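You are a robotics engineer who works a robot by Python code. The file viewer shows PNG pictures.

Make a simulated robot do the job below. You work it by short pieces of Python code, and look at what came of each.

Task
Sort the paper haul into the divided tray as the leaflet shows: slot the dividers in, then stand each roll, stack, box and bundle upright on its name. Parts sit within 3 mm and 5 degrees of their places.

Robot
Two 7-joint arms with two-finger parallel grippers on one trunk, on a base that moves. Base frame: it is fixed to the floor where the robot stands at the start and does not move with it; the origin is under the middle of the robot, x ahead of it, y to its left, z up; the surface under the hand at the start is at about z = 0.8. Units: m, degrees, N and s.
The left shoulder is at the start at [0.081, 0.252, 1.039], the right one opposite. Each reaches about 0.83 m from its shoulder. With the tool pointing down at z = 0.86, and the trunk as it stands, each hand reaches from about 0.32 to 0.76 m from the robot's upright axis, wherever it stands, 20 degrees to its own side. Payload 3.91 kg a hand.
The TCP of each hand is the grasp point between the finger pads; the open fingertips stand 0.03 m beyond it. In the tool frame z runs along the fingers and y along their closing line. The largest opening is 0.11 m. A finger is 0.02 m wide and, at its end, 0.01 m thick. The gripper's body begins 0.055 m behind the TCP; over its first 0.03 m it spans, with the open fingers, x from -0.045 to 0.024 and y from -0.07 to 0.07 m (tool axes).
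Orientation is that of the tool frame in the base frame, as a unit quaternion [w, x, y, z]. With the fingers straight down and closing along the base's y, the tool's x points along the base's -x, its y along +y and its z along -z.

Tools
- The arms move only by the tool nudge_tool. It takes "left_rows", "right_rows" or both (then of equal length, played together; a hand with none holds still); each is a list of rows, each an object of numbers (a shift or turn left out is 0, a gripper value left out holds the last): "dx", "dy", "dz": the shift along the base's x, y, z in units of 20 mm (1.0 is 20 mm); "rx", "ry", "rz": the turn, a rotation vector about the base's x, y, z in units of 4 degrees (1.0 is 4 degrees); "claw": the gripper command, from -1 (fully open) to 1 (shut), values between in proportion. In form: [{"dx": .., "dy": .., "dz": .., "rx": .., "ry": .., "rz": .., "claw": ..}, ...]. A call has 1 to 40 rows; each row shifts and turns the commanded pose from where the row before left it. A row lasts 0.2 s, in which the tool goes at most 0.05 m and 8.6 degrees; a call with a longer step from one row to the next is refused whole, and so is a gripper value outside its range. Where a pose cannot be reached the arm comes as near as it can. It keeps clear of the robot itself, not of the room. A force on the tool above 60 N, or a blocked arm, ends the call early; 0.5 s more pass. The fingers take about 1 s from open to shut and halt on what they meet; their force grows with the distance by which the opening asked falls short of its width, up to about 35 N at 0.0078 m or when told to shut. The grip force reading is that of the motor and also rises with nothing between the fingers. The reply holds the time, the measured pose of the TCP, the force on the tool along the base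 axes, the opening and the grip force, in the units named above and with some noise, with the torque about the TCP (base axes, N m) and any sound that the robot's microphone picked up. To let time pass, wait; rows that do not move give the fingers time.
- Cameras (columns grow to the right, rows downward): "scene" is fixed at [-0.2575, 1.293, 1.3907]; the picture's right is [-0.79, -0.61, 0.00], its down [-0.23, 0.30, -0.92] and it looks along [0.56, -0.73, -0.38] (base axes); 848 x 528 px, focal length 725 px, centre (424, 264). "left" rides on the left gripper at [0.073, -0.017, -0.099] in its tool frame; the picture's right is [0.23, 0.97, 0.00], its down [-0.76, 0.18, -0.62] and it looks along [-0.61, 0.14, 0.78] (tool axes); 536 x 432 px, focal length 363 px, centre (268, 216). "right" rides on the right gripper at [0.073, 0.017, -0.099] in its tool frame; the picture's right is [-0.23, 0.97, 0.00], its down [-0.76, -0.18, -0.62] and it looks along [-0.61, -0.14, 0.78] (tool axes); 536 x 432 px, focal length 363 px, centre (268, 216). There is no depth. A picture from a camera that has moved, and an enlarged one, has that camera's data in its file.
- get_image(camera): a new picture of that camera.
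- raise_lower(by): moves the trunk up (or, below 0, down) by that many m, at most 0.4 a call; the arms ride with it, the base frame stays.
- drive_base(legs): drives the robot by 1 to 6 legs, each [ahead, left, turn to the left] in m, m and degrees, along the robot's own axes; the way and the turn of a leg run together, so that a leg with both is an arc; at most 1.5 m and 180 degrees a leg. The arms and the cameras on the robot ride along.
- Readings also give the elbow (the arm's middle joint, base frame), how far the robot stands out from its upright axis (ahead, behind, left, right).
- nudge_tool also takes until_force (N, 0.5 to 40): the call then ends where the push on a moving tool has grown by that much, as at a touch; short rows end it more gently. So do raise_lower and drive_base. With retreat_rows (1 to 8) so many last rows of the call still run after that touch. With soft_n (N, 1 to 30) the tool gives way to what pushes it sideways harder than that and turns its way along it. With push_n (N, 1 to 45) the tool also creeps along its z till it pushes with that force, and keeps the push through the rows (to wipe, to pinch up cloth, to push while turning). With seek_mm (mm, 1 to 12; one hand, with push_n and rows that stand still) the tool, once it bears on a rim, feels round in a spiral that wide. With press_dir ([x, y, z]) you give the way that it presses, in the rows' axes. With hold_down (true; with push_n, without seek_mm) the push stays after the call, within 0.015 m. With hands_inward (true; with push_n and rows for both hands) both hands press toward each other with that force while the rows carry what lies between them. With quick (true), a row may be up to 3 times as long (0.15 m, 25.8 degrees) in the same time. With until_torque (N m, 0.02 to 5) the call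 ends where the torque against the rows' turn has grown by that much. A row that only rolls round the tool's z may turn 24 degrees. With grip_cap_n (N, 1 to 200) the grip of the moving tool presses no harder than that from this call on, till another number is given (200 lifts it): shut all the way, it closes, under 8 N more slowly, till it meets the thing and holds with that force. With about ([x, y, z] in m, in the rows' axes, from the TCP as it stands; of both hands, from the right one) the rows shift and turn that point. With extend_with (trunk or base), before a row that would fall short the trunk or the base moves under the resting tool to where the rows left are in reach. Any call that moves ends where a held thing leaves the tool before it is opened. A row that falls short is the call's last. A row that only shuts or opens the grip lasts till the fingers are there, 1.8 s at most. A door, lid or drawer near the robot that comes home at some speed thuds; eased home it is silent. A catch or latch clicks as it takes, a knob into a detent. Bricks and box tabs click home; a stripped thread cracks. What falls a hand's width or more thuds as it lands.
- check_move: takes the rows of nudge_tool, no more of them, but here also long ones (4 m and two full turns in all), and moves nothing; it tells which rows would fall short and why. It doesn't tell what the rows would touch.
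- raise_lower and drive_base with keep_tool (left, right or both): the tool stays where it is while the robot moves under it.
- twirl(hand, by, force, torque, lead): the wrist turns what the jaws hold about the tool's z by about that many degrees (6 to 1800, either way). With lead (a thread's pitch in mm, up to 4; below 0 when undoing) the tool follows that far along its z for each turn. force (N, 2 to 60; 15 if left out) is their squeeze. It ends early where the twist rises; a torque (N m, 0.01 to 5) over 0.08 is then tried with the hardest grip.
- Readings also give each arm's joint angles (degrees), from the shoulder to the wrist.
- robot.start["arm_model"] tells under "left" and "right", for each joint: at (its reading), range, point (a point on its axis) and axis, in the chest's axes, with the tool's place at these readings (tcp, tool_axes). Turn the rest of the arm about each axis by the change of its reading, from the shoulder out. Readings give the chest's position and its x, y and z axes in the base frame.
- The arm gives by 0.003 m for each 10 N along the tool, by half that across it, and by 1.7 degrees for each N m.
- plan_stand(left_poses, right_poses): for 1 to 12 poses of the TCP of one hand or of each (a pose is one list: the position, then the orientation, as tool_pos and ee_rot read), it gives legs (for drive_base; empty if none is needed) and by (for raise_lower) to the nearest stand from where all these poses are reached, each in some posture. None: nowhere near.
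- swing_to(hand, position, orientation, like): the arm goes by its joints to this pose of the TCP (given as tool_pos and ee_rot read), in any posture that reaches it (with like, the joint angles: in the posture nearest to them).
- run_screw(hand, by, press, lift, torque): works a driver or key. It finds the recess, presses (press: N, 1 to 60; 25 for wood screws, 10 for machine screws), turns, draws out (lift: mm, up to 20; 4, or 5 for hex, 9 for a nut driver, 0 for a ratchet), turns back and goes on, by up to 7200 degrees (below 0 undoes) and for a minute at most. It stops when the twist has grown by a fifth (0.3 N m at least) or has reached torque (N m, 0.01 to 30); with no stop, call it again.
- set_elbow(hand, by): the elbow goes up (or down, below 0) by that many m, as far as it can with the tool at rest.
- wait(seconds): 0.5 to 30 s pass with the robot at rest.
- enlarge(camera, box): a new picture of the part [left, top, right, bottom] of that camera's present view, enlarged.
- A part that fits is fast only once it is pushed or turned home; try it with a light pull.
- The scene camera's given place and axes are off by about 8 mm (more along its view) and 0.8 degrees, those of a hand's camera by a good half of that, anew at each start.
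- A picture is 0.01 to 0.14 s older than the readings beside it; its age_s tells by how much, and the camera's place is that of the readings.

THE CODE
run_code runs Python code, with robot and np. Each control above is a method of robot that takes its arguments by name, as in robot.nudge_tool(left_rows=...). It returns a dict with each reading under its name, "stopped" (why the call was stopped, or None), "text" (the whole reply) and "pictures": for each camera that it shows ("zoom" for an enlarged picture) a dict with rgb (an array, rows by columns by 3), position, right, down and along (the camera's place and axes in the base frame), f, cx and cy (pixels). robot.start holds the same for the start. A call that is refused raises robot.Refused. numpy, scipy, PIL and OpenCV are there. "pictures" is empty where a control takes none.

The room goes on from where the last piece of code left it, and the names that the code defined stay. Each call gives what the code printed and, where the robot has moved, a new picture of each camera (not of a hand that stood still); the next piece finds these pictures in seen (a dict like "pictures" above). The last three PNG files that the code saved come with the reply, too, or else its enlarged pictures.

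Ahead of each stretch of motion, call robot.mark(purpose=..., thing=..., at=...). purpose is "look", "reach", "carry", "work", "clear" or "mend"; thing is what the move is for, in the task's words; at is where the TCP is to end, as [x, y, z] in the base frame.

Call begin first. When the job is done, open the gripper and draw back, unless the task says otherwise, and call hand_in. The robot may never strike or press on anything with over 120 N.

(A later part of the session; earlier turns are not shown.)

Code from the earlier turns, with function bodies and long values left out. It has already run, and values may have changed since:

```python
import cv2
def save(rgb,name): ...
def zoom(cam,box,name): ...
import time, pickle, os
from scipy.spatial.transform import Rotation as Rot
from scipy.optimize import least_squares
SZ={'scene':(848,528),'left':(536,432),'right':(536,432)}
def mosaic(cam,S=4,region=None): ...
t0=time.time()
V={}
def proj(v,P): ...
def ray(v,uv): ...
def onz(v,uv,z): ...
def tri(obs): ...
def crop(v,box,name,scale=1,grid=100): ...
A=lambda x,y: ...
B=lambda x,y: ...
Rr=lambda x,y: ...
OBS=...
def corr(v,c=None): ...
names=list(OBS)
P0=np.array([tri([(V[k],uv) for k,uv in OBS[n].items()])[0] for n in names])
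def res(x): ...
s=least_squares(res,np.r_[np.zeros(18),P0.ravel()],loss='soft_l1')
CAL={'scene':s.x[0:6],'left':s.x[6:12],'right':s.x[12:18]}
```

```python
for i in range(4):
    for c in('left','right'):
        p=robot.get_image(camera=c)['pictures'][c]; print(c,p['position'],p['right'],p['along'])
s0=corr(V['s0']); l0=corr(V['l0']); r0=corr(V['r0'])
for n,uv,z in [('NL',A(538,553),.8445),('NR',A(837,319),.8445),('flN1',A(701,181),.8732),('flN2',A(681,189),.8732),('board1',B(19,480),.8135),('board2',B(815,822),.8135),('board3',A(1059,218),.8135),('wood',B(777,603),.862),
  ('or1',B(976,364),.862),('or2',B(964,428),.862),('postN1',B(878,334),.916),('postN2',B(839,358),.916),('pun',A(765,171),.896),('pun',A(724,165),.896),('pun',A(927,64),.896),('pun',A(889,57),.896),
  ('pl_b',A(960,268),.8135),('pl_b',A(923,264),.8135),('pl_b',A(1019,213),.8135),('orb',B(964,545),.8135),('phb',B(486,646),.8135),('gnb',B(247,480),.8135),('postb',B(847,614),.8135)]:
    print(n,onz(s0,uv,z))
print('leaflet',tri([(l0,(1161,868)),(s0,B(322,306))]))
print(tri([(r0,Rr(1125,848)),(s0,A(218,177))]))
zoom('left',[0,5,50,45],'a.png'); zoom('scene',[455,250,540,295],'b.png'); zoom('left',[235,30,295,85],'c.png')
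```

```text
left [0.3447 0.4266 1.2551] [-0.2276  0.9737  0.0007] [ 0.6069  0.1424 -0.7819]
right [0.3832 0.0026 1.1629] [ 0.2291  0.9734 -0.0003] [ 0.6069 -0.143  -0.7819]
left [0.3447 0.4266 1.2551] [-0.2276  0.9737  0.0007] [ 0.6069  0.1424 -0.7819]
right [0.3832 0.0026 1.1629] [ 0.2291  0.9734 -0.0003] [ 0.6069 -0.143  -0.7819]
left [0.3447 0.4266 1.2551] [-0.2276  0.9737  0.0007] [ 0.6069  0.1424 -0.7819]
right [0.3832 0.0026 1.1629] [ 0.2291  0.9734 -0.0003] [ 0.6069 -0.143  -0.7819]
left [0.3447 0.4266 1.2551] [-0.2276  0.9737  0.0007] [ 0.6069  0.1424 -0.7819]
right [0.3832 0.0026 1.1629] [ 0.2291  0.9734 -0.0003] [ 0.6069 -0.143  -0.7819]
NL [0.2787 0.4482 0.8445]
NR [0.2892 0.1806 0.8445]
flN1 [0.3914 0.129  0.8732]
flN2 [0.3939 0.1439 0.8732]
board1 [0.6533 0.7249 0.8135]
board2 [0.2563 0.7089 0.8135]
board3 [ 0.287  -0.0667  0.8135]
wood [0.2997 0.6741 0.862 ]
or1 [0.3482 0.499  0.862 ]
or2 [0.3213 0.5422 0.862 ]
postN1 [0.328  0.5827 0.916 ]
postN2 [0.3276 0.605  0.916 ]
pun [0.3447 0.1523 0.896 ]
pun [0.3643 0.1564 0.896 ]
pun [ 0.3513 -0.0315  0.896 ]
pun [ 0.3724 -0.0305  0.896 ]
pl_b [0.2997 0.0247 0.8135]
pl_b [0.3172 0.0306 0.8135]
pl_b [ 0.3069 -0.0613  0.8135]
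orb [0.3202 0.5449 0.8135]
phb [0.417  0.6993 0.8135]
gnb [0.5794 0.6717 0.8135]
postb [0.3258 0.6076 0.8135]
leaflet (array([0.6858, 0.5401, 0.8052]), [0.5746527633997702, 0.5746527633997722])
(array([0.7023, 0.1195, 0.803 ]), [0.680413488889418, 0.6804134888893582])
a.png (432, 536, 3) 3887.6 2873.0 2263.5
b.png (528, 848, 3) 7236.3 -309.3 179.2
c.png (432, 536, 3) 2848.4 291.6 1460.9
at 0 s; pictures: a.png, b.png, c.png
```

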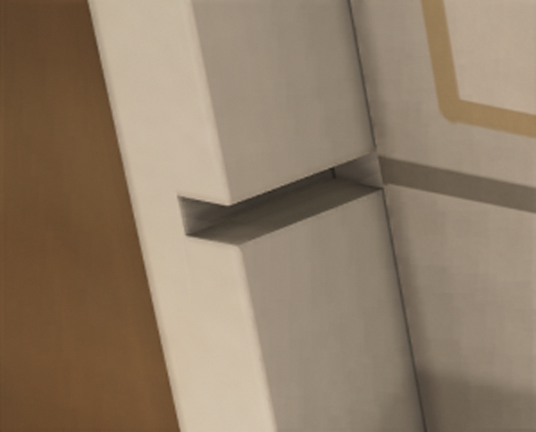

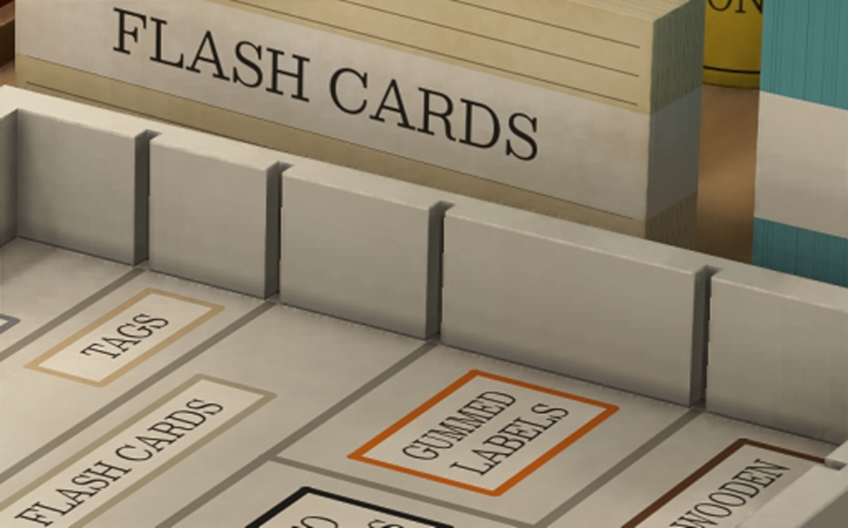

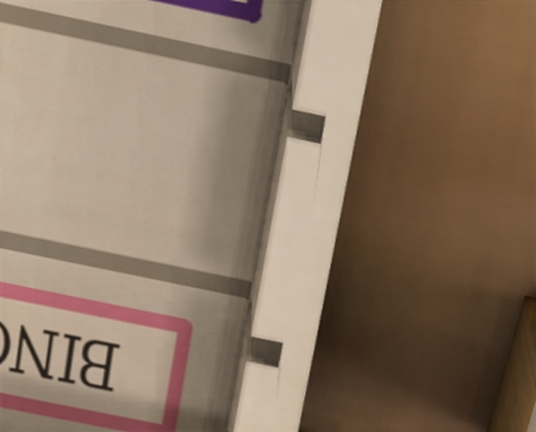

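```python
R0=np.diag([-1.,1.,-1.])
def RY(psi): return Rot.from_euler('z',psi,degrees=True).as_matrix()@R0
def q2R(q): return Rot.from_quat([q[1],q[2],q[3],q[0]]).as_matrix()
def R2q(R): x,y,z,w=Rot.from_matrix(R).as_quat(); return [float(w),float(x),float(y),float(z)]
def mkrow(dp,rv,claw=None):
    r=dict(dx=float(dp[0]/.02),dy=float(dp[1]/.02),dz=float(dp[2]/.02),rx=float(np.degrees(rv[0])/4),ry=float(np.degrees(rv[1])/4),rz=float(np.degrees(rv[2])/4))
    if claw is not None: r['claw']=float(claw)
    return r
last=robot.start
def chk(hand,wps,off=(0,0)):
    p=np.array(last[hand+'_tool_pos']); psi=0; rows=[]
    for w in wps:
        q=np.array([w[0]-off[0],w[1]-off[1],w[2]]); rows.append(mkrow(q-p,[0,0,np.radians(w[3]-psi)])); p=q; psi=w[3]
    return robot.check_move(**{hand+'_rows':rows})
t0=time.time()
r=chk('left',[(0.545,0.32,0.92,-88),(0.545,0.32,0.855,-88),(0.654,0.32,0.855,-88),(0.654,0.32,0.92,-88),(0.35,0.32,0.92,-88),(0.35,0.32,0.855,-88),(0.66,0.09,0.92,-88),(0.66,0.09,0.855,-88),(0.32,0.25,0.92,2),(0.32,0.25,0.855,2),(0.6,0.66,0.88,0)])
print(r,time.time()-t0)
L=[[0.654,0.32,0.855]+R2q(RY(-88)),[0.654,0.32,0.92]+R2q(RY(-88)),[0.6,0.66,0.87]+R2q(RY(10)),[0.6,0.66,0.96]+R2q(RY(10)),[0.32,0.23,0.88]+R2q(RY(-88)),[0.32,0.23,0.95]+R2q(RY(-88)),[0.3,0.674,0.87]+R2q(RY(0)),[0.52,0.52,1.0]+R2q(RY(-88))]
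Rr_=[[0.66,0.09,0.855]+R2q(RY(-88)),[0.66,0.09,0.92]+R2q(RY(-88)),[0.32,0.38,0.86]+R2q(RY(2)),[0.32,0.35,0.95]+R2q(RY(90)),[0.31,-0.02,0.88]+R2q(RY(90)),[0.42,0.39,0.97]+R2q(RY(90))]
print(robot.plan_stand(left_poses=L,right_poses=Rr_))
print(robot.plan_stand(left_poses=L))
print(robot.plan_stand(left_poses=L[:6]+[Rr_[0],Rr_[1],Rr_[4],[0.617,-0.036,0.87]+R2q(RY(-45))]))
```

```text
{'stopped': None, 'text': 'left hand would fall short: row 7, 8, 9, 10, 11 (row 7: joint 2 at its end (1 is at the shoulder); short by 0.127 m and 0.0 degrees; no clear posture reaches the last pose from here; it does with the base 0.1 m ahead and 0.0 to the left; it does with the tool turned by [21.0, -21.0, 0.0] degrees about the base axes; with extend_with the robot looks for a place from which the rows are in reach)', 'left hand would fall short': 'row 7, 8, 9, 10, 11 (row 7: joint 2 at its end (1 is at the shoulder); short by 0.127 m and 0.0 degrees; no clear posture reaches the last pose from here; it does with the base 0.1 m ahead and 0.0 to the left; it does with the tool turned by [21.0, -21.0, 0.0] degrees about the base axes; with extend_with the robot looks for a place from which the rows are in reach)', 'pictures': {}} 1.4312238693237305
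{'stopped': None, 'text': 'legs: None\nby: None', 'legs': None, 'by': None, 'pictures': {}}
{'stopped': None, 'text': 'legs: [[0.0, 0.225, 0.0], [0.0, 0.0, -15.0]]\nby: 0.0', 'legs': [[0.0, 0.225, 0.0], [0.0, 0.0, -15.0]], 'by': 0.0, 'pictures': {}}
{'stopped': None, 'text': 'legs: None\nby: None', 'legs': None, 'by': None, 'pictures': {}}
at 0 s; pictures: scene
```

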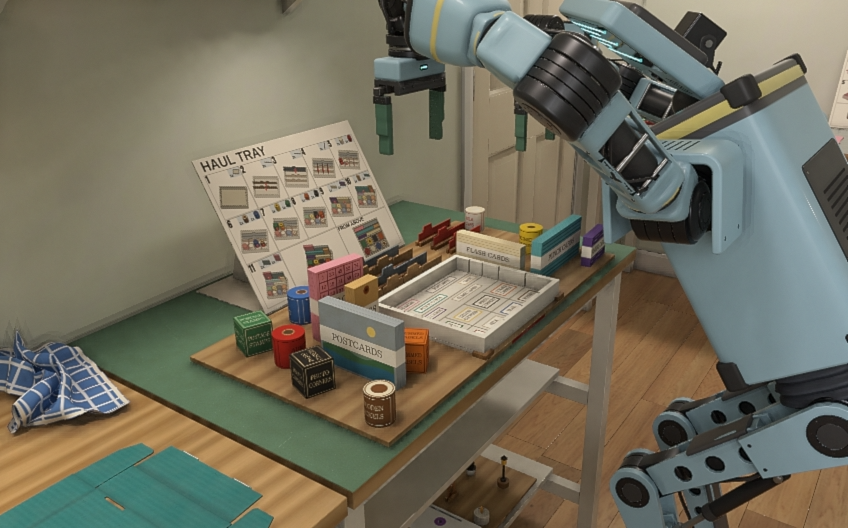

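```python
AM=robot.start['arm_model']
def rod(a,t):
    K=np.array([[0,-a[2],a[1]],[a[2],0,-a[0]],[-a[1],a[0],0]]); return np.eye(3)+np.sin(t)*K+(1-np.cos(t))*K@K
def fk(hand,q,full=False):
    m=AM[hand]; Rm=np.eye(3); t=np.zeros(3); pts=[];axs=[]
    for i in range(7):
        a=np.array(m['axis'][i]);a=a/np.linalg.norm(a);p=np.array(m['point'][i])
        pts.append(Rm@p+t);axs.append(Rm@a)
        Ri=rod(a,np.radians(q[i]-m['at'][i])); t=t+Rm@(p-Ri@p); Rm=Rm@Ri
    P=Rm@np.array(m['tcp'])+t; T=Rm@np.array(m['tool_axes']).T
    return (P,T,np.array(pts),np.array(axs)) if full else (P,T)
CH_R=np.array(robot.start['chest axes']).T; CH_P=np.array(robot.start['chest position'])
for h in('left','right'):
    P,T=fk(h,AM[h]['at']); print(CH_P+CH_R@P,CH_R@T)
    P,T,pts,axs=fk(h,np.zeros(7),True); print(P,T,pts,axs)
def ik(hand,p,Rt,q0,base=(0,0,0),iters=60):
    Rb=Rot.from_euler('z',base[2],degrees=True).as_matrix()
    pc=CH_R.T@(Rb.T@(np.array(p)-[base[0],base[1],0])-CH_P); Rc=CH_R.T@Rb.T@Rt
    q=np.array(q0,float); rg=np.array(AM[hand]['range'])
    for it in range(iters):
        P,T,pts,axs=fk(hand,q,True)
        e=np.r_[pc-P,0.2*Rot.from_matrix(Rc@T.T).as_rotvec()]
        if np.linalg.norm(e)<2e-4: break
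        J=np.vstack([np.cross(axs,P-pts).T,0.2*axs.T])
        for k in range(3):
            dq=J.T@np.linalg.solve(J@J.T+1e-4*np.eye(6),e); dq=np.degrees(dq); dq*=min(1,20/np.abs(dq).max())
            bad=((q+dq<rg[:,0])&(q<=rg[:,0]+1e-6))|((q+dq>rg[:,1])&(q>=rg[:,1]-1e-6))
            if not bad.any(): break
            J[:,bad]=0
        q=np.clip(q+dq,rg[:,0],rg[:,1])
    return q,np.linalg.norm(e),Rb@(CH_P+CH_R@pts[3])+[base[0],base[1],0]
```

```text
[0.4176 0.4415 1.1561] [[-1.0001 -0.001   0.0006]
 [-0.0009  1.      0.    ]
 [-0.0006 -0.0001 -1.0001]]
[ 0.0199  0.2519 -0.8301] [[-1.      0.0001  0.    ]
 [ 0.0002  1.     -0.    ]
 [-0.     -0.0001 -1.    ]] [[ 0.02    0.182   0.    ]
 [ 0.02    0.252   0.    ]
 [ 0.02    0.252  -0.0998]
 [ 0.05    0.252  -0.3328]
 [ 0.0199  0.252  -0.4311]
 [ 0.0199  0.2519 -0.6401]
 [ 0.0199  0.2519 -0.6951]] [[ 0.     -1.      0.    ]
 [ 1.      0.     -0.    ]
 [ 0.      0.0001  1.    ]
 [-0.0001 -1.      0.0001]
 [ 0.      0.0001  1.    ]
 [-0.0001 -1.      0.0001]
 [-0.      0.      1.    ]]
[ 0.4572 -0.016   1.0631] [[-1.      0.0003  0.0005]
 [ 0.0003  1.      0.0001]
 [-0.0005  0.0001 -1.    ]]
[ 0.0198 -0.2519 -0.83  ] [[-1.      0.     -0.0001]
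 [ 0.0001  1.      0.0001]
 [ 0.0001  0.0001 -1.    ]] [[ 0.02   -0.182   0.    ]
 [ 0.02   -0.252   0.    ]
 [ 0.02   -0.252  -0.0999]
 [ 0.05   -0.2521 -0.3328]
 [ 0.0199 -0.252  -0.4311]
 [ 0.0199 -0.252  -0.64  ]
 [ 0.0199 -0.252  -0.695 ]] [[ 0.     -1.      0.    ]
 [-1.      0.      0.    ]
 [ 0.      0.0001 -1.    ]
 [-0.0001 -1.     -0.0001]
 [-0.0001  0.0001 -1.    ]
 [-0.0001 -1.     -0.0001]
 [-0.0001  0.0001 -1.    ]]
at 0 s; pictures: none, as the robot has not moved
```

```python
WL={'d1':(0.545,0.32,0.855,-88),'d4':(0.654,0.32,0.855,-88),'d4u':(0.654,0.32,0.91,-88),'s1':(0.35,0.316,0.91,-88),'s1d':(0.35,0.316,0.855,-88),'red':(0.518,0.635,0.87,-60),'redu':(0.518,0.635,0.99,-60),'c1u':(0.318,0.41,0.95,-88),'c1':(0.318,0.41,0.88,-88),'blue':(0.61,0.52,0.87,-10),'blueu':(0.61,0.52,0.98,-10),'wood':(0.3,0.674,0.87,-60),'c4u':(0.32,0.22,0.95,-88),'c4':(0.32,0.22,0.88,-88),'green':(0.6,0.66,0.87,20),'greenu':(0.6,0.66,0.97,20),'bingo':(0.52,0.52,1.05,-88),'bp':(0.49,0.39,1.0,-88)}
WR={'r3u':(0.66,0.09,0.91,90),'r3':(0.66,0.09,0.855,90),'rs':(0.32,0.38,0.91,2),'rsd':(0.32,0.38,0.855,2),'milk':(0.617,-0.036,0.87,0),'c2':(0.32,0.35,0.93,90),'play':(0.31,-0.02,0.88,90),'playp':(0.42,0.39,0.96,90),'punch':(0.36,0.06,0.99,90),'punchp':(0.455,0.35,0.99,90)}
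for off in [(0,0.3),(-0.03,0.25)]:
    print(off,list(enumerate(WL,1))); print(chk('left',list(WL.values()),off)['text'])
    print(list(enumerate(WR,1))); print(chk('right',list(WR.values()),off)['text'])
```

```text
(0, 0.3) [(1, 'd1'), (2, 'd4'), (3, 'd4u'), (4, 's1'), (5, 's1d'), (6, 'red'), (7, 'redu'), (8, 'c1u'), (9, 'c1'), (10, 'blue'), (11, 'blueu'), (12, 'wood'), (13, 'c4u'), (14, 'c4'), (15, 'green'), (16, 'greenu'), (17, 'bingo'), (18, 'bp')]
Traceback (most recent call last):
  File "code11", line 5, in <module>
    print(off,list(enumerate(WL,1))); print(chk('left',list(WL.values()),off)['text'])
                                            ~~~^^^^^^^^^^^^^^^^^^^^^^^^^^^^^^
  File "code9", line 15, in chk
    return robot.check_move(**{hand+'_rows':rows})
           ~~~~~~~~~~~~~~~~^^^^^^^^^^^^^^^^^^^^^^^
Refused: row 17 goes too far
at 0 s; pictures: scene
```

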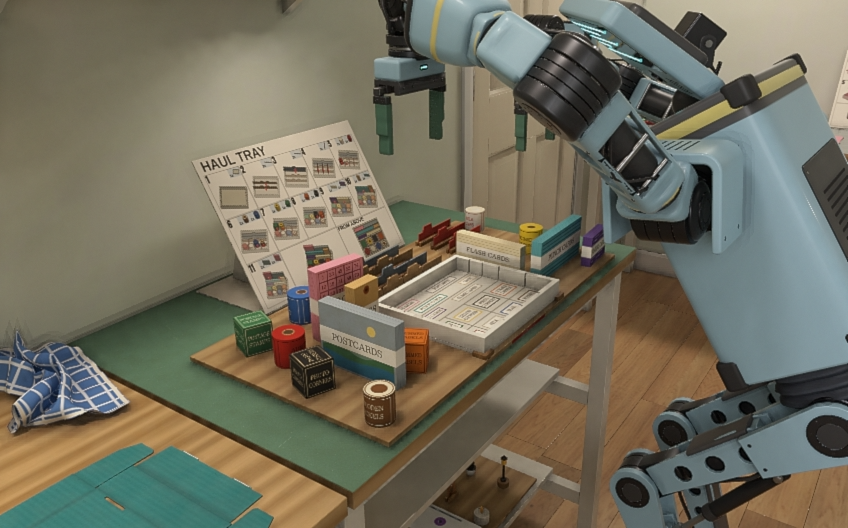

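```python
def ik_all(hand,p,Rt,sw,base=(0,0,0),dz=0):
    sg=1 if hand=='left' else -1
    Rb=Rot.from_euler('z',base[2],degrees=True).as_matrix()
    pc=CH_R.T@(Rb.T@(np.array(p)-[base[0],base[1],dz])-CH_P); Rc=CH_R.T@Rb.T@Rt
    S=np.array([.02,.252*sg,0]); W=pc-Rc[:,2]*0.19; d=W-S; L=np.linalg.norm(d)
    a=np.array([.03,0,-.333]); b=np.array([-.03,0,-.307])
    ys=np.array([0,-1.,0])
    f=lambda t:np.linalg.norm(a+rod(ys,t)@b)-L
    from scipy.optimize import brentq
    if f(np.radians(11))<0: return []
    q4=brentq(f,np.radians(11),np.pi)
    w0=a+rod(ys,q4)@b
    def fr(w,e):
        x=w/np.linalg.norm(w); y=e-x*(e@x); y/=np.linalg.norm(y); return np.stack([x,y,np.cross(x,y)],1)
    up=CH_R.T@np.array([0,0,1.]); x=d/L; up=up-x*(up@x); up/=np.linalg.norm(up); out=np.cross(up,x)*sg
    e=np.cos(np.radians(sw))*out+np.sin(np.radians(sw))*up
    n0=np.cross(w0/np.linalg.norm(w0),[0,1.,0]); n0*=np.sign(n0@np.array([-1.,0,-0.3]))
    R3=fr(d,e)@fr(w0,n0).T
    import warnings
    with warnings.catch_warnings():
        warnings.simplefilter('ignore')
        e1=Rot.from_matrix(R3).as_euler('YXZ',degrees=True)
        R4=R3@rod(ys,q4); Rw=R4.T@Rc@R0.T
        e2=Rot.from_matrix(Rw).as_euler('ZYZ',degrees=True)
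    wr=lambda t:(t+180)%360-180
    sols=[]
    for s1 in (e1,[e1[0]+180,180-e1[1],e1[2]+180]):
        for s2 in (e2,[e2[0]+180,-e2[1],e2[2]+180]):
            q=wr(np.array([-s1[0],sg*s1[1],sg*s1[2],np.degrees(q4),sg*s2[0],-s2[1],sg*s2[2]]))
            rg=np.array(AM[hand]['range']); m=np.min(np.minimum(q-rg[:,0],rg[:,1]-q))
            sols.append((m,q))
    return sols
m,q=max(ik_all('left',robot.start['left_tool_pos'],R0,30),key=lambda s:s[0]); print(m,q,CH_P+CH_R@fk('left',q)[0])
def feas(hand,w,base=(0,0,0),dz=0):
    out={}
    for sw in range(-70,91,5):
        for m,q in ik_all(hand,w[:3],RY(w[3]),sw,base,dz):
            if m>0: out.setdefault(('hi' if q[1]>90 else 'lo')+('A' if q[5]<0 else 'B'),[]).append((sw,round(m)))
    return {k:(v[0][0],v[-1][0],max(x[1] for x in v)) for k,v in sorted(out.items())}
for n,w in WL.items(): print('L',n,feas('left',w,(-0.02,0.3,0)))
for n,w in WR.items(): print('R',n,feas('right',w,(-0.02,0.3,0)))
print(feas('left',list(robot.start['left_tool_pos'])+[0]))
```

```text
10.776863255551405 [ 31.6553 136.2231  14.1242  90.0696 136.7542 -97.7419  10.2919] [0.418  0.4427 1.1558]
L d1 {'loA': (-35, 65, 33), 'loB': (-35, 65, 22)}
L d4 {'loA': (-70, 60, 14), 'loB': (-70, 60, 14)}
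L d4u {'loA': (-70, 60, 12), 'loB': (-70, 60, 12)}
L s1 {'loA': (-20, 50, 25), 'loB': (-20, 25, 7)}
L s1d {'loA': (-25, 55, 24), 'loB': (-25, 35, 6)}
L red {'hiA': (-5, 50, 23), 'hiB': (-5, 50, 15), 'loA': (-30, 35, 30), 'loB': (-30, 35, 14)}
L redu {'hiA': (-15, 45, 19), 'hiB': (-15, 45, 16), 'loA': (-15, 25, 18), 'loB': (-15, 25, 14)}
L c1u {'hiA': (-5, 25, 2), 'hiB': (-5, 10, 2), 'loA': (-20, 30, 11), 'loB': (-20, 10, 7)}
L c1 {'hiA': (-10, 15, 2), 'hiB': (-10, 15, 2), 'loA': (-20, 40, 8), 'loB': (-20, 30, 6)}
L blue {'loA': (-35, 50, 32), 'loB': (-35, 50, 23)}
L blueu {'loA': (-20, 50, 22), 'loB': (-20, 50, 20)}
L wood {'hiA': (0, 60, 3), 'hiB': (0, 60, 3), 'loA': (-20, -5, 3), 'loB': (-20, -5, 3)}
L c4u {'loA': (-20, 45, 23), 'loB': (-20, 35, 13)}
L c4 {'loA': (-25, 55, 23), 'loB': (-25, 45, 13)}
L green {'hiA': (-15, 45, 13), 'hiB': (-15, 45, 13), 'loA': (-35, 40, 32), 'loB': (-35, 40, 32)}
L greenu {'hiA': (-25, 40, 11), 'hiB': (-25, 40, 11), 'loA': (-25, 40, 21), 'loB': (-25, 40, 21)}
L bingo {'hiA': (-10, 25, 5), 'hiB': (-10, 25, 5), 'loA': (-10, 30, 16), 'loB': (-10, 30, 16)}
L bp {'loA': (-15, 45, 21), 'loB': (-15, 45, 14)}
R r3u {'loA': (-45, 55, 30), 'loB': (-45, 55, 30)}
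R r3 {'loA': (-60, 55, 33), 'loB': (-60, 55, 33)}
R rs {'loA': (-20, 50, 23), 'loB': (-20, 50, 23)}
R rsd {'loA': (-25, 60, 23), 'loB': (-25, 60, 23)}
R milk {'hiA': (-15, 35, 8), 'hiB': (-15, 35, 8), 'loA': (-40, 45, 32), 'loB': (-40, 45, 19)}
R c2 {'loA': (-20, 50, 28), 'loB': (-20, 35, 12)}
R play {'hiA': (0, 55, 1), 'hiB': (0, 55, 1), 'loA': (-20, 5, 1), 'loB': (-20, 5, 1)}
R playp {'loA': (-20, 55, 22), 'loB': (35, 55, 6)}
R punch {'hiA': (-15, 50, 15), 'hiB': (-15, 50, 15), 'loA': (-15, 10, 15), 'loB': (-15, 10, 11)}
R punchp {'loA': (-15, 55, 24), 'loB': (5, 55, 9)}
{'hiA': (0, 45, 14), 'hiB': (0, 30, 9)}
at 0 s; pictures: none, as the robot has not moved
```

```python
for n,w in {'d1':(0.545,0.32,0.855,-88),'d4':(0.654,0.32,0.855,-88),'s1':(0.35,0.316,0.855,-88),'s1u':(0.35,0.316,0.90,-88),'s2':(0.42,0.316,0.855,-88),'s4':(0.48,0.316,0.855,-88),'look':(0.42,0.43,1.08,-88)}.items():
    print(n,feas('left',w),feas('left',w,(-0.01,0.26,0)))
print(chk('left',[(0.42,0.43,1.08,-88),(0.545,0.32,0.92,-88),(0.545,0.32,0.855,-88),(0.545,0.32,0.90,-88),(0.35,0.316,0.90,-88),(0.35,0.316,0.855,-88),(0.35,0.316,0.90,-88),(0.618,0.32,0.9,-88),(0.618,0.32,0.855,-88),(0.654,0.32,0.855,-88),(0.654,0.32,0.92,-88),(0.48,0.32,0.9,-88),(0.48,0.32,0.855,-88)])['text'])
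off=(-0.04,0.3)
for hand,W in(('left',WL),('right',WR)):
    for n,w in W.items():
        if n[0] in 'ds': continue
        print(hand,n,chk(hand,[w],off)['text'][:330])
```

```text
d1 {'hiA': (-5, 50, 20), 'hiB': (-5, 50, 20), 'loA': (-30, 40, 32), 'loB': (-30, 40, 32)} {'loA': (-35, 60, 35), 'loB': (-35, 60, 20)}
d4 {'hiA': (-15, 25, 4), 'hiB': (-15, 25, 4), 'loA': (-45, 45, 33), 'loB': (-45, 45, 33)} {'loA': (-70, 60, 26), 'loB': (-70, 60, 26)}
s1 {'hiA': (0, 55, 4), 'hiB': (0, 55, 4), 'loA': (-25, 10, 4), 'loB': (-25, 10, 4)} {'loA': (-25, 55, 17), 'loB': (-25, 35, 6)}
s1u {'hiA': (-5, 55, 5), 'hiB': (-5, 55, 5), 'loA': (-20, 5, 5), 'loB': (-20, 5, 5)} {'loA': (-20, 45, 18), 'loB': (-20, 25, 7)}
s2 {'hiA': (0, 55, 18), 'hiB': (0, 55, 18), 'loA': (-25, 20, 18), 'loB': (-25, 20, 18)} {'loA': (-25, 60, 30), 'loB': (45, 60, 4)}
s4 {'hiA': (-5, 55, 27), 'hiB': (-5, 55, 27), 'loA': (-25, 30, 29), 'loB': (-25, 30, 29)} {'loA': (-30, 65, 34), 'loB': (-30, 65, 12)}
look {'hiA': (-5, 50, 21), 'hiB': (-5, 50, 21)} {'hiA': (-10, 35, 7), 'hiB': (-10, 35, 7), 'loA': (-10, 20, 11), 'loB': (-10, 20, 10)}
every row is in reach
left red every row is in reach
left redu every row is in reach
left c1u every row is in reach
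left c1 every row is in reach
left blue left hand would fall short: row 1 (row 1: joint 2 at its end (1 is at the shoulder); short by 0.037 m and 1.0 degrees; another posture of the arm reaches the last pose; with extend_with the robot looks for a place from which the rows are in reach)
left blueu left hand would fall short: row 1 (row 1: joint 2 at its end (1 is at the shoulder); short by 0.052 m and 1.0 degrees; another posture of the arm reaches the last pose; with extend_with the robot looks for a place from which the rows are in reach)
left wood every row is in reach
left c4u left hand would fall short: row 1 (row 1: joint 2 at its end (1 is at the shoulder); short by 0.2 m and 31.0 degrees; the last pose is in reach with the trunk moved by 0.1 m; with extend_with the robot looks for a place from which the rows are in reach)
left c4 left hand would fall short: row 1 (row 1: joint 2 at its end (1 is at the shoulder); short by 0.208 m and 31.0 degrees; the last pose is in reach with the trunk moved by 0.05 m; with extend_with the robot looks for a place from which the rows are in reach)
left green every row is in reach
left greenu every row is in reach
left bingo every row is in reach
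left bp left hand would fall short: row 1 (row 1: joint 2 at its end (1 is at the shoulder); short by 0.072 m and 16.0 degrees; another posture of the arm reaches the last pose; with extend_with the robot looks for a place from which the rows are in reach)
right r3u right hand would fall short: row 1 (row 1: joint 7 at its end (1 is at the shoulder); short by 0.158 m and 42.0 degrees; another posture of the arm reaches the last pose; with extend_with the robot looks for a place from which the rows are in reach)
right r3 right hand would fall short: row 1 (row 1: joint 7 at its end (1 is at the shoulder); short by 0.17 m and 42.0 degrees; another posture of the arm reaches the last pose; with extend_with the robot looks for a place from which the rows are in reach)
right rs every row is in reach
right rsd every row is in reach
right milk every row is in reach
right c2 every row is in reach
right play right hand would fall short: row 1 (row 1: joint 6, 7 at its end (1 is at the shoulder); short by 0.086 m and 20.0 degrees; another posture of the arm reaches the last pose; with extend_with the robot looks for a place from which the rows are in reach)
right playp right hand would fall short: row 1 (row 1: joint 7 at its end (1 is at the shoulder); short by 0.018 m and 11.0 degrees; another posture of the arm reaches the last pose; with extend_with the robot looks for a place from which the rows are in reach)
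right punch right hand would fall short: row 1 (row 1: joint 6, 7 at its end (1 is at the shoulder); short by 0.045 m and 16.0 degrees; another posture of the arm reaches the last pose; with extend_with the robot looks for a place from which the rows are in reach)
right punchp right hand would fall short: row 1 (row 1: joint 7 at its end (1 is at the shoulder); short by 0.02 m and 17.0 degrees; another posture of the arm reaches the last pose; with extend_with the robot looks for a place from which the rows are in reach)
at 0 s; pictures: scene
```

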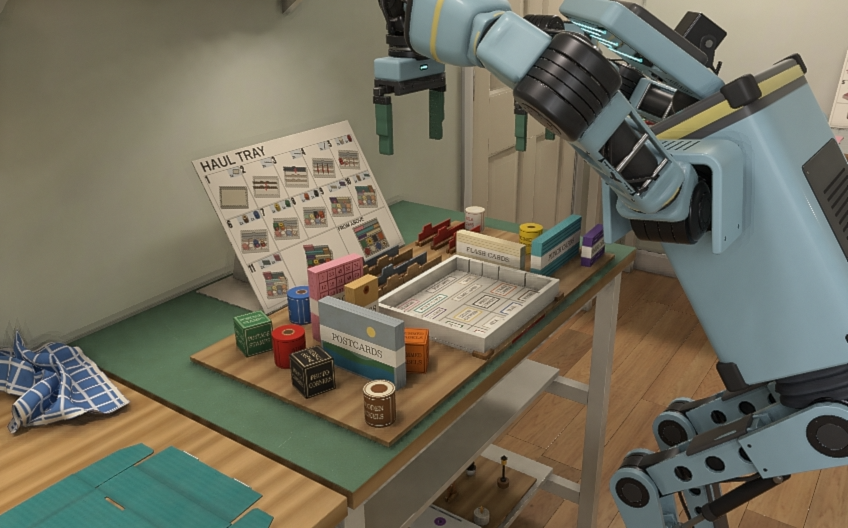

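```python
from scipy.spatial.transform import Slerp
def orth(M): u,s,vt=np.linalg.svd(M); return u@vt
MOUNT={}
for h,sg in(('left',1),('right',-1)):
    MOUNT[h]=(np.array([0.0730,-0.0171*sg,-0.099]),orth(np.array([[0.2284*sg,0.9736,0],[-0.7613,0.1782*sg,-0.6235],[-0.6069,0.1427*sg,0.7819]]).T))
def tool_of(v,h):
    Rc=orth(np.stack([v['right'],v['down'],v['along']],1)); Rt=Rc@MOUNT[h][1].T
    return v['position']-Rt@MOUNT[h][0],Rt
def pose(h): return tool_of(robot.get_image(camera=h)['pictures'][h],h)
def ang(Rt):
    M=Rt@R0.T; psi=np.degrees(np.arctan2(M[1,0]-M[0,1],M[0,0]+M[1,1])); t=np.degrees(Rot.from_matrix(Rt@RY(psi).T).as_rotvec())
    return np.array([t[0],t[1],psi])
def claw(w): return float(np.clip(1-w/0.055,-1,1))
CMD={h:list(pose(h)) for h in('left','right')}; WID={'left':0.11,'right':0.11}
def path(h,wps,vmax=0.04,acc=0.012,vend=0.004,blend=0.03,n=None):
    """wps: (x,y,z,psi or matrix or None,[width]); corners are rounded; returns poses per row"""
    P=[CMD[h][0]];Rs=[CMD[h][1]];W=[WID[h]]
    for w in wps:
        P.append(np.array(w[:3],float)); o=w[3] if len(w)>3 else None
        Rs.append(Rs[-1] if o is None else (RY(o) if np.isscalar(o) else o)); W.append(w[4] if len(w)>4 and w[4] is not None else W[-1])
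    X=[np.r_[P[0],0,0,0,W[0]]]; 
    a0=ang(Rs[0]); X[0][3:6]=a0
    for i in range(1,len(P)):
        a=ang(Rs[i]); a[2]=X[-1][5]+(a[2]-X[-1][5]+180)%360-180; X.append(np.r_[P[i],a,W[i]])
    X=np.array(X); met=lambda d:max(np.linalg.norm(d[:3]),np.linalg.norm(d[3:6])*0.0052,abs(d[6])*0.6,1e-7)
    D=[X[0]]
    for i in range(1,len(X)-1):
        l1=met(X[i]-X[i-1]);l2=met(X[i+1]-X[i]); b=blend[i-1] if not np.isscalar(blend) else blend
        a=X[i]+(X[i-1]-X[i])*min(b/l1,.5); c=X[i]+(X[i+1]-X[i])*min(b/l2,.5)
        for t in np.linspace(0,1,12): D.append((1-t)**2*a+2*t*(1-t)*X[i]+t*t*c)
    D.append(X[-1]); D=np.array(D); s=np.r_[0,np.cumsum([met(d) for d in np.diff(D,axis=0)])]; L=s[-1]
    def prof(N): k=np.arange(N); return np.minimum(vmax,np.minimum(vend+acc*k+acc/2,vend+acc*(N-1-k)*0.8))
    N=1
    while prof(N).sum()<L: N+=1
    if n: N=max(N,n)
    ss=np.cumsum(prof(N)); ss*=L/ss[-1]
    Y=np.stack([np.interp(ss,s,D[:,j]) for j in range(7)],1)
    return [(y[:3],Rot.from_rotvec(np.radians([y[3],y[4],0])).as_matrix()@RY(y[5]),y[6]) for y in Y]
def rows_of(h,ps):
    p,Rt=CMD[h]; w0=WID[h]; rows=[]
    chg=any(abs(w-w0)>1e-6 for _,_,w in ps)
    for q,Rq,w in ps:
        rows.append(mkrow(q-p,Rot.from_matrix(Rq@Rt.T).as_rotvec(),claw(w) if chg else None)); p,Rt=q,Rq
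    return rows
LOG=[]
def report(r,hs):
    global last; last=r if 'left_tool_pos' in r else last
    for h in hs:
        v=r['pictures'].get(h) or robot.get_image(camera=h)['pictures'][h]; p,Rt=tool_of(v,h)
        print(f"t={r.get('t')} {h} cam-tool {p} {ang(Rt).round(2)} | read {r[h+'_tool_pos']} {ang(q2R(r[h+'_ee_rot'])).round(2)} | cmd {CMD[h][0]} {ang(CMD[h][1]).round(2)}\n   F {r[h+'_wrist_force']} T {r[h+'_torque']} w {r[h+'_width']} g {r[h+'_grasp_force']} q {r[h+'_joint angles']} stop={r['stopped']}")
        LOG.append((h,p,Rt,{k:x for k,x in r.items() if k!='pictures'}))
    known=('t','trunk travel left (down, up)','robot x, y, heading','stands out','chest position','chest axes','stopped','text','pictures')
    for k in r:
        if k not in known and not k.startswith(('left_','right_')): print('   >>',k,':',r[k])
def go(left=None,right=None,check=True,hold=0,pk={},**kw):
    hs=[h for h,w in(('left',left),('right',right)) if w is not None]; W={'left':left,'right':right}
    ps={h:path(h,W[h],**pk) for h in hs}; N=max(len(p) for p in ps.values())
    ps={h:path(h,W[h],**{**pk,'n':N}) for h in hs}
    for h in hs: ps[h]+= [ps[h][-1]]*hold
    rows={h+'_rows':rows_of(h,ps[h]) for h in hs}
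    assert N+hold<=40,N
    if check:
        t=robot.check_move(**rows)['text']
        if 'every row is in reach' not in t: raise Exception(t)
    r=robot.nudge_tool(**rows,**kw)
    for h in hs:
        CMD[h]=[ps[h][-1][0],ps[h][-1][1]]; WID[h]=ps[h][-1][2]
    report(r,hs)
    if r['stopped']:
        for h in hs: CMD[h]=list(pose(h))
    return r
print(CMD)
robot.mark(purpose='reach',thing='first brown divider',at=[0.544,0.325,0.856])
r=go(left=[(0.45,0.41,1.06,-88)])
print(r['text'])
V['l1']=mosaic('left',4,[0,0,536,320]); save(V['l1']['rgb'][:1300],'a.png')
```

```text
{'left': [array([0.4177, 0.4437, 1.1561]), array([[-1.    ,  0.0008, -0.0001],
       [ 0.0008,  1.    ,  0.0004],
       [ 0.0001,  0.0004, -1.    ]])], 'right': [array([ 0.4562, -0.0146,  1.0639]), array([[-1.    ,  0.0007,  0.    ],
       [ 0.0007,  1.    , -0.    ],
       [-0.    , -0.    , -1.    ]])]}
t=3.3 left cam-tool [0.4493 0.4092 1.0589] [  0.14   0.15 -87.8 ] | read [0.4511, 0.4088, 1.0583] [  0.16   0.17 -87.73] | cmd [0.45 0.41 1.06] [  0.   0. -88.]
   F [0.4, 0.4, 0.7] T [0.0, -0.03, 0.0] w 0.1099 g 0.1 q [10.3, 119.5, 40.5, 101.2, 119.3, -97.4, -58.7] stop=None
   >> left joints allow a turn about the tool's z of : [110.0, -250.0]
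t: 3.3
left_tool_pos: [0.4511, 0.4088, 1.0583]
left_ee_rot: [-0.002, 0.693, 0.721, 0.0]
left_wrist_force: [0.4, 0.4, 0.7]
left_torque: [0.0, -0.03, 0.0]
left_width: 0.1099
left_grasp_force: 0.1
left_joint angles: [10.3, 119.5, 40.5, 101.2, 119.3, -97.4, -58.7]
left_elbow: [0.1736, 0.5338, 1.1971]
right_tool_pos: [0.4587, -0.0165, 1.0633]
right_ee_rot: [0.0, 0.0, 1.0, 0.0]
right_wrist_force: [-0.2, 0.5, 0.1]
right_torque: [0.01, -0.02, 0.03]
right_width: 0.1099
right_grasp_force: 0.1
right_joint angles: [135.1, 10.7, -66.4, 90.3, -77.4, 115.2, -95.2]
right_elbow: [0.4008, -0.2923, 1.1168]
left joints allow a turn about the tool's z of: [110.0, -250.0]
trunk travel left (down, up): [-0.3, 0.214]
robot x, y, heading: [0.0018, -0.0038, 0.2]
stands out: [0.521, 0.316, 0.61, 0.357]
chest position: [0.0636, -0.0006, 1.0497]
chest axes: [[0.8328, 0.0, -0.5536], [0.0, 1.0, 0.0], [0.5536, 0.0, 0.8328]]
at 3 s; pictures: scene, left
```

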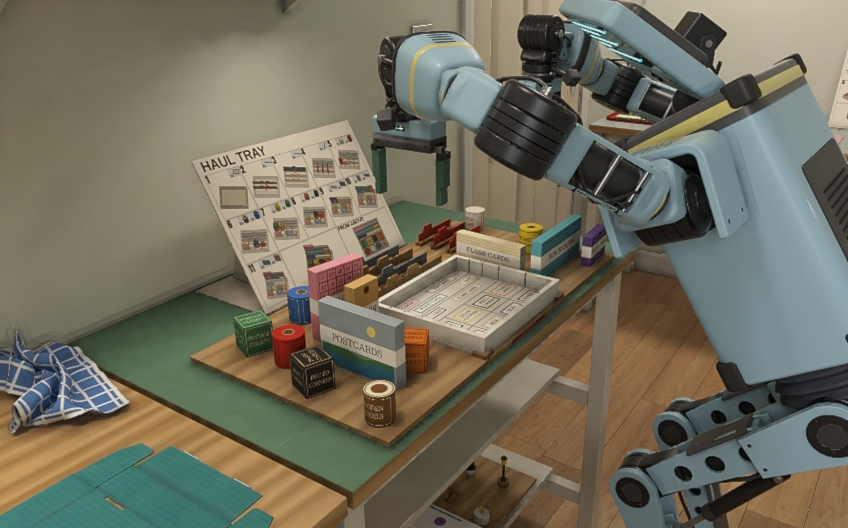

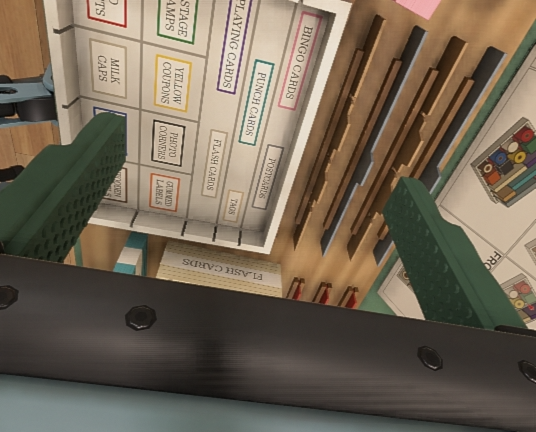

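View /workdir/runs/start0/a.png

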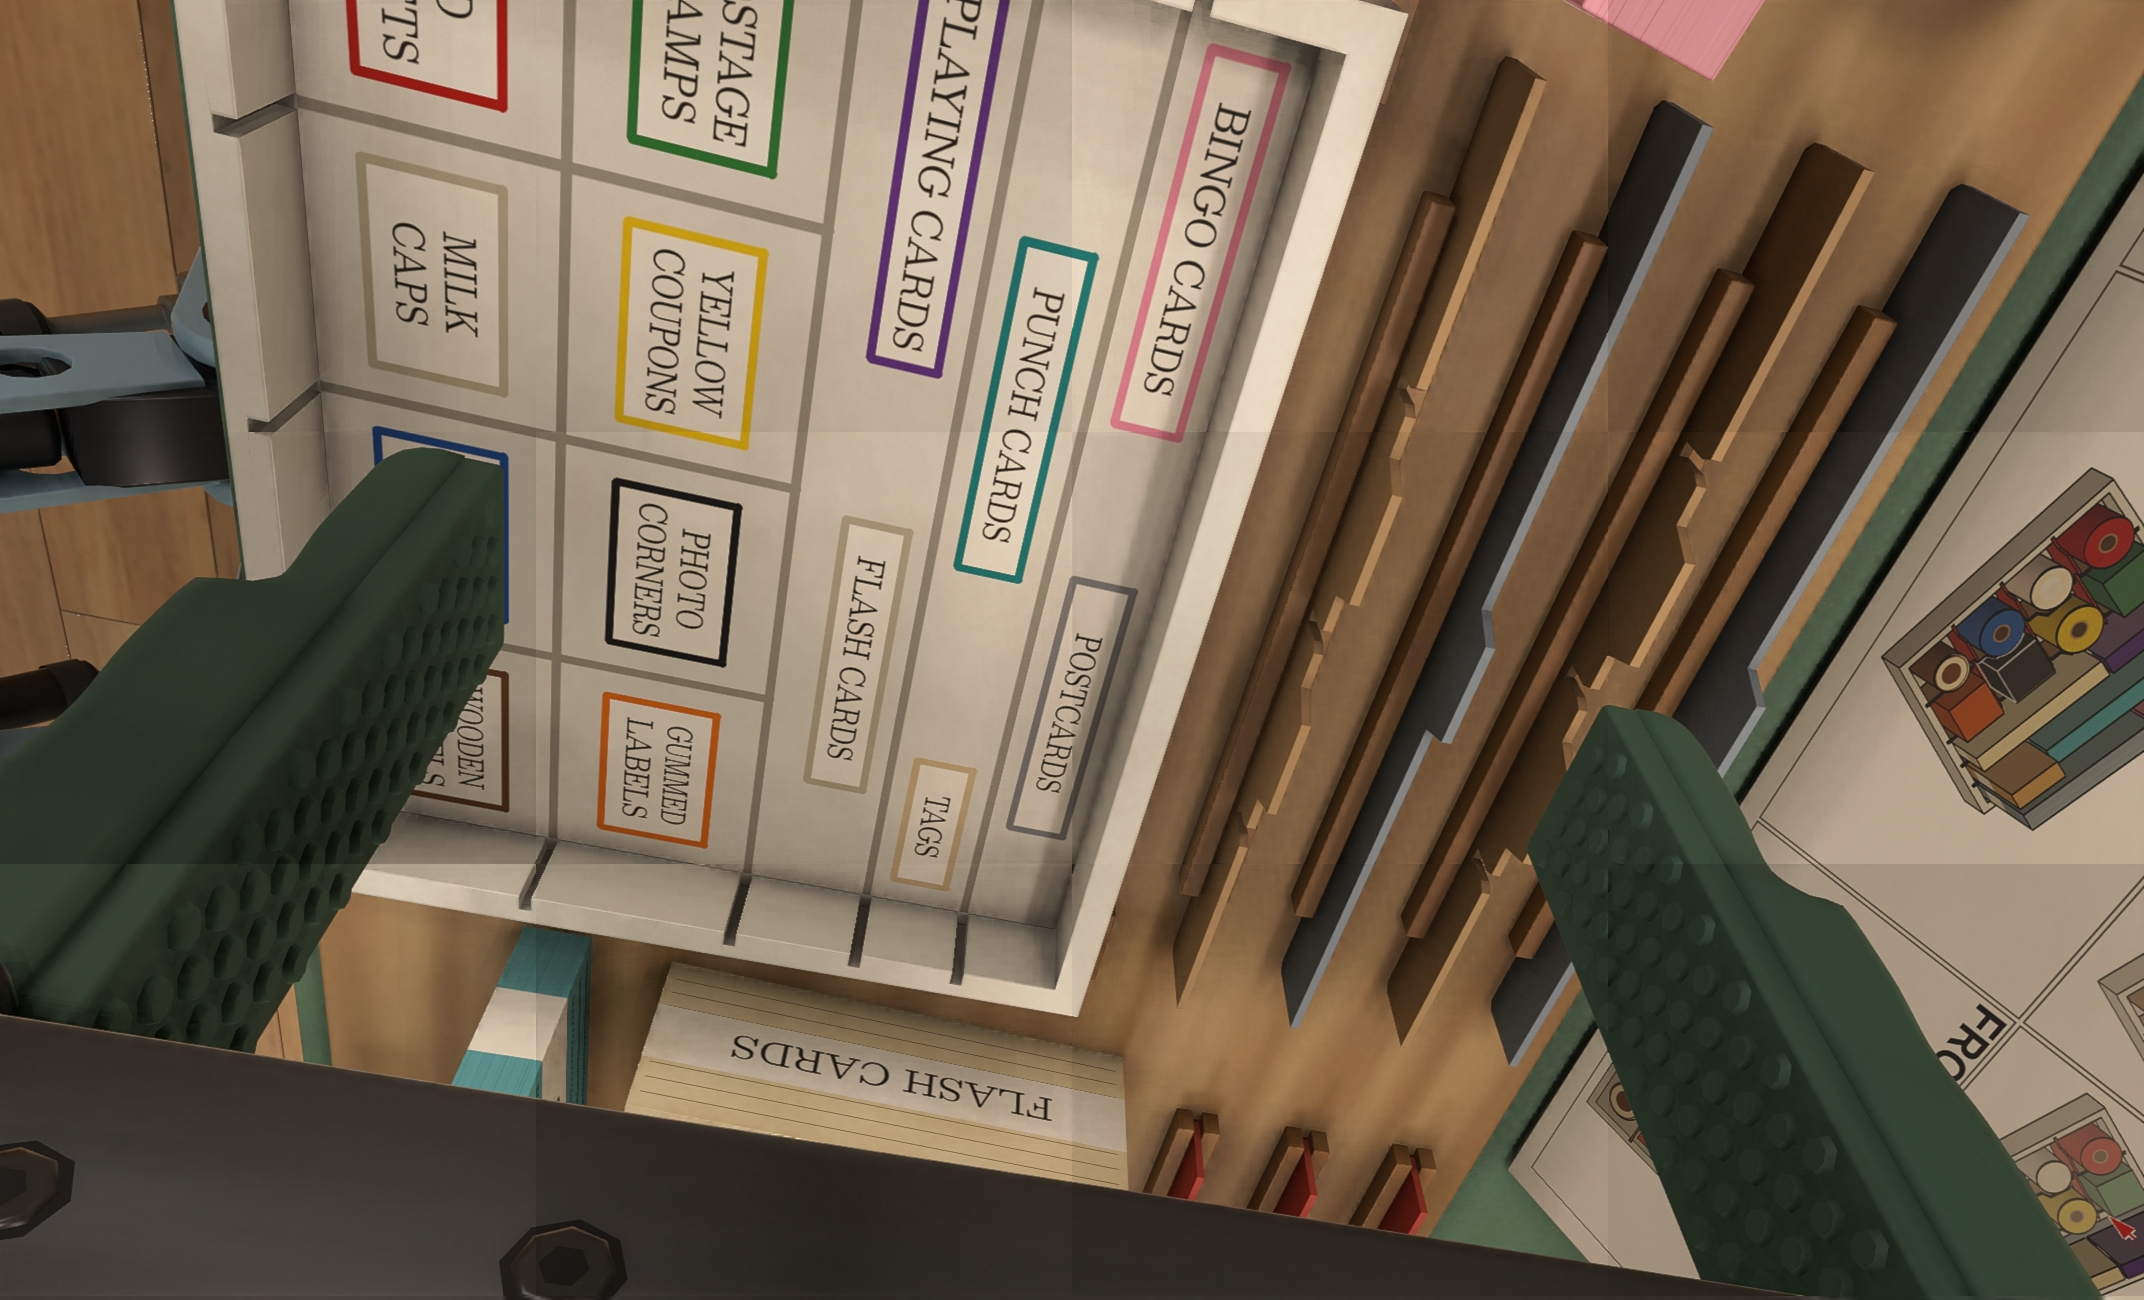

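```python
for n,uv in {'trayFR':(1077,1017),'trayFRi':(1054,987),'pc1':(1005,830),'pc2':(1071,575),'pc3':(1138,590),'pc4':(1065,840),'pu1':(953,570),'pu2':(1021,235),'pu3':(1099,254),'pu4':(1022,584),'br1R':(1180,1006),'gr1R':(1296,1027),'br2R':(1402,1044),'bin4':(1714,80)}.items(): OBS[n]['l1']=uv
OBS.update({'trayFL':{'l0':(1057,434),'l1':(1409,14)},'br1L':{'l0':(1022,520),'l1':(1541,79)},'gr1L':{'l0':(1003,621),'l1':(1708,126)},'br2L':{'l0':(985,714),'l1':(1870,170)},'gr2L':{'l0':(968,799),'l1':(2025,214)},'gr2R':{'l1':(1513,1065),'s0':A(195,180)},
 'ye1':{'l1':(625,216),'s0':A(478,488)},'ye2':{'l1':(769,250),'s0':A(412,469)},'ye3':{'l1':(747,451),'s0':A(470,430)},'ye4':{'l1':(614,419),'s0':A(531,448)},
 'gu1':{'l1':(596,829),'s0':A(667,349)},'gu2':{'l1':(707,848),'s0':A(605,332)}})
names=list(OBS)
P0=np.array([tri([(corr(V[k]),uv) for k,uv in OBS[n].items()])[0] for n in names])
s=least_squares(res,np.r_[CAL['scene'],CAL['left'],CAL['right'],P0.ravel()],loss='soft_l1')
print(s.x[:18].reshape(3,6),np.sqrt(np.mean(s.fun**2)))
CAL={'scene':s.x[0:6],'left':s.x[6:12],'right':s.x[12:18]}
PT=dict(zip(names,s.x[18:].reshape(-1,3)))
for n,p in PT.items(): print(n,p,[np.round(proj(corr(V[k]),p)[0]-uv,1).tolist() for k,uv in OBS[n].items()])
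def rectify(v,org,yaw,z,xr,yr,res=0.00025):
    """picture from above: up=+X, left=+Y (frame at org, yaw deg)"""
    X=np.arange(xr[1],xr[0],-res)-res/2;Y=np.arange(yr[1],yr[0],-res)-res/2; XX,YY=np.meshgrid(X,Y,indexing='ij')
    c,s_=np.cos(np.radians(yaw)),np.sin(np.radians(yaw))
    P=np.stack([org[0]+c*XX-s_*YY,org[1]+s_*XX+c*YY,np.full_like(XX,z)],-1).reshape(-1,3)
    uv=(proj(v,P)-0.5).astype(np.float32).reshape(XX.shape+(2,))
    return cv2.remap(v['rgb'],uv[...,0],uv[...,1],cv2.INTER_LINEAR)
d=PT['trayFL']-PT['trayFR']; print(np.linalg.norm(d),np.degrees(np.arctan2(-d[0],d[1])))
```

```text
[[-0.0011  0.0024 -0.0036 -0.0071 -0.0021  0.0108]
 [ 0.0009 -0.001  -0.0016  0.0097  0.0006 -0.001 ]
 [ 0.0017 -0.0011 -0.001   0.0028  0.0021 -0.0006]] 0.7919823539575834
trayFR [0.5117 0.1916 0.8436] [[0.0, -0.3], [1.1, 0.1], [0.2, 0.6], [0.0, -0.3]]
trayFRi [0.5024 0.2005 0.8433] [[0.9, -1.0], [0.2, 0.2], [0.8, 1.9]]
trayFRf [0.5031 0.1999 0.8154] [[-0.1, -0.2], [-0.6, -0.1]]
pc1 [0.4785 0.2334 0.8155] [[-0.4, -0.5], [0.5, -0.4], [1.2, -0.9]]
pc2 [0.4752 0.3176 0.8155] [[0.1, -0.1], [9.5, -0.3], [1.0, -0.3]]
pc3 [0.493  0.3181 0.8154] [[-0.0, 0.1], [0.5, -1.3], [0.1, -0.4]]
pc4 [0.496  0.2336 0.8154] [[0.6, -0.2], [-6.1, -0.6], [-1.0, 1.2]]
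pu1 [0.4454 0.3109 0.8155] [[-0.4, -0.5], [0.2, -0.2], [0.8, -0.5]]
pu2 [0.4422 0.3951 0.8155] [[-0.1, -0.0], [8.5, 1.0], [1.0, -0.2]]
pu3 [0.4599 0.3959 0.8155] [[-0.8, -0.8], [-1.4, 0.0], [0.2, -0.3]]
pu4 [0.4628 0.3114 0.8154] [[-0.4, 0.6], [-7.1, -0.1], [-2.4, -0.1]]
tag1 [0.4573 0.4897 0.9149] [[0.2, 0.7], [1.7, 0.6]]
tag2 [0.4577 0.5458 0.9148] [[0.0, -0.3], [-0.4, -0.6]]
tag3 [0.478  0.5464 0.9149] [[-0.2, -0.3], [-0.5, 0.1]]
tag4 [0.4778 0.4902 0.9148] [[0.2, 0.5], [1.0, 0.2]]
bin1 [0.5035 0.4738 0.9347] [[-0.0, -0.1], [-0.1, 0.0]]
bin2 [0.5178 0.5687 0.9347] [[0.1, 0.1], [0.2, -0.2]]
bin3 [0.5393 0.5657 0.9348] [[-0.1, 0.2], [0.3, 0.6]]
bin4 [0.5248 0.4707 0.9347] [[-0.2, 0.0], [-0.0, -0.4], [-0.0, -0.2]]
post1 [0.4737 0.5885 0.9147] [[0.1, 0.3], [0.3, 0.2]]
post2 [0.4732 0.6101 0.9148] [[0.0, 0.2], [0.2, 0.1]]
red [0.5144 0.6379 0.8602] [[0.1, 0.5], [0.5, 0.3]]
blue [0.6061 0.5217 0.8598] [[0.1, 0.6], [0.7, 0.4]]
ph1 [0.4018 0.6555 0.8615] [[-0.6, -0.8], [-1.4, 0.4]]
ph2 [0.4159 0.6997 0.8616] [[-0.7, -0.9], [-1.2, 0.6]]
ph3 [0.4612 0.6855 0.8614] [[0.1, -0.1], [-0.1, -0.5]]
ph4 [0.4456 0.6395 0.8612] [[1.1, 1.2], [2.5, -1.5]]
br1R [0.5423 0.1977 0.8367] [[0.5, 1.8], [-0.4, 1.1], [-0.5, -0.8], [-0.7, 0.7]]
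gr1R [0.5787 0.1991 0.8366] [[-0.2, 0.2], [-0.5, 0.4], [0.2, 1.1], [-2.7, -0.7]]
br2R [0.6143 0.2004 0.8365] [[-0.1, 1.8], [0.4, 0.5], [0.3, -1.1], [0.0, 1.3]]
yel [0.4419 0.0127 0.8648] [[-0.1, -0.1], [-0.3, -0.1]]
milk [ 0.6142 -0.0333  0.8567] [[0.2, 0.4], [0.9, 0.7]]
fl1 [0.5403 0.1272 0.8717] [[-0.1, -0.1], [-0.3, -0.2]]
fl2 [0.5407 0.1464 0.872 ] [[0.2, 0.3], [0.8, 0.6]]
rd1R [0.579  0.0004 0.8366] [[-0.2, -0.3], [-0.8, -0.3]]
rd2R [0.6192 0.0019 0.8366] [[-0.0, -0.2], [-0.2, -0.4]]
rd3R [0.6587 0.0033 0.8366] [[-0.1, -0.1], [-0.2, -0.1]]
gn [0.6238 0.6571 0.8596] [[-0.2, -1.3], [-1.1, -0.9]]
trayFL [0.502  0.4601 0.843 ] [[-0.1, 0.1], [-0.0, -0.1]]
br1L [0.5329 0.4563 0.8379] [[0.7, -0.5], [0.3, 0.4]]
gr1L [0.5696 0.4575 0.8363] [[-0.1, 0.1], [-0.0, -0.0]]
br2L [0.6073 0.4589 0.8337] [[0.0, -0.0], [0.0, 0.0]]
gr2L [0.6449 0.46   0.8319] [[0.0, -0.1], [0.0, 0.0]]
gr2R [0.6527 0.1998 0.8344] [[-0.5, 0.2], [-1.2, 0.1]]
ye1 [0.356  0.3754 0.816 ] [[-0.7, 0.5], [-4.8, 0.6]]
ye2 [0.3879 0.3769 0.8162] [[-0.6, 0.3], [-1.7, 0.4]]
ye3 [0.3895 0.3284 0.8155] [[0.1, -0.0], [0.1, -0.0]]
ye4 [0.3574 0.3279 0.8158] [[0.0, -0.0], [0.1, -0.0]]
gu1 [0.3624 0.2018 0.816 ] [[0.6, -0.6], [1.3, -0.9]]
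gu2 [0.3948 0.2045 0.8173] [[0.6, -0.7], [1.7, -1.0]]
0.26868249521279647 2.0611329344433047
at 3 s; pictures: none, as the robot has not moved
```

```python
yaw0=2.06; c_,s_=np.cos(np.radians(yaw0)),np.sin(np.radians(yaw0))
mid=(PT['trayFL']+PT['trayFR'])/2
s0=corr(V['s0']); nl=onz(s0,A(538,553),.8434); nr=onz(s0,A(837,319),.8434); print(nl,nr,np.linalg.norm((nl+nr)/2-mid))
org=mid-0.113*np.array([c_,s_,0]); print(org)
a=rectify(corr(V['l1']),org,yaw0,0.8155,(-.125,.125),(-.15,.15)); b=rectify(s0,org,yaw0,0.8155,(-.125,.125),(-.15,.15))
save(a,'a.png'); save(b,'b.png')
save(rectify(corr(V['l1']),org,yaw0,0.8434,(-.125,.125),(-.15,.15)),'c.png')
```

```text
[0.2757 0.4496 0.8434] [0.2865 0.1809 0.8434] 0.22600743522974853
[0.3939 0.3218 0.8433]
at 3 s; pictures: a.png, b.png, c.png
```

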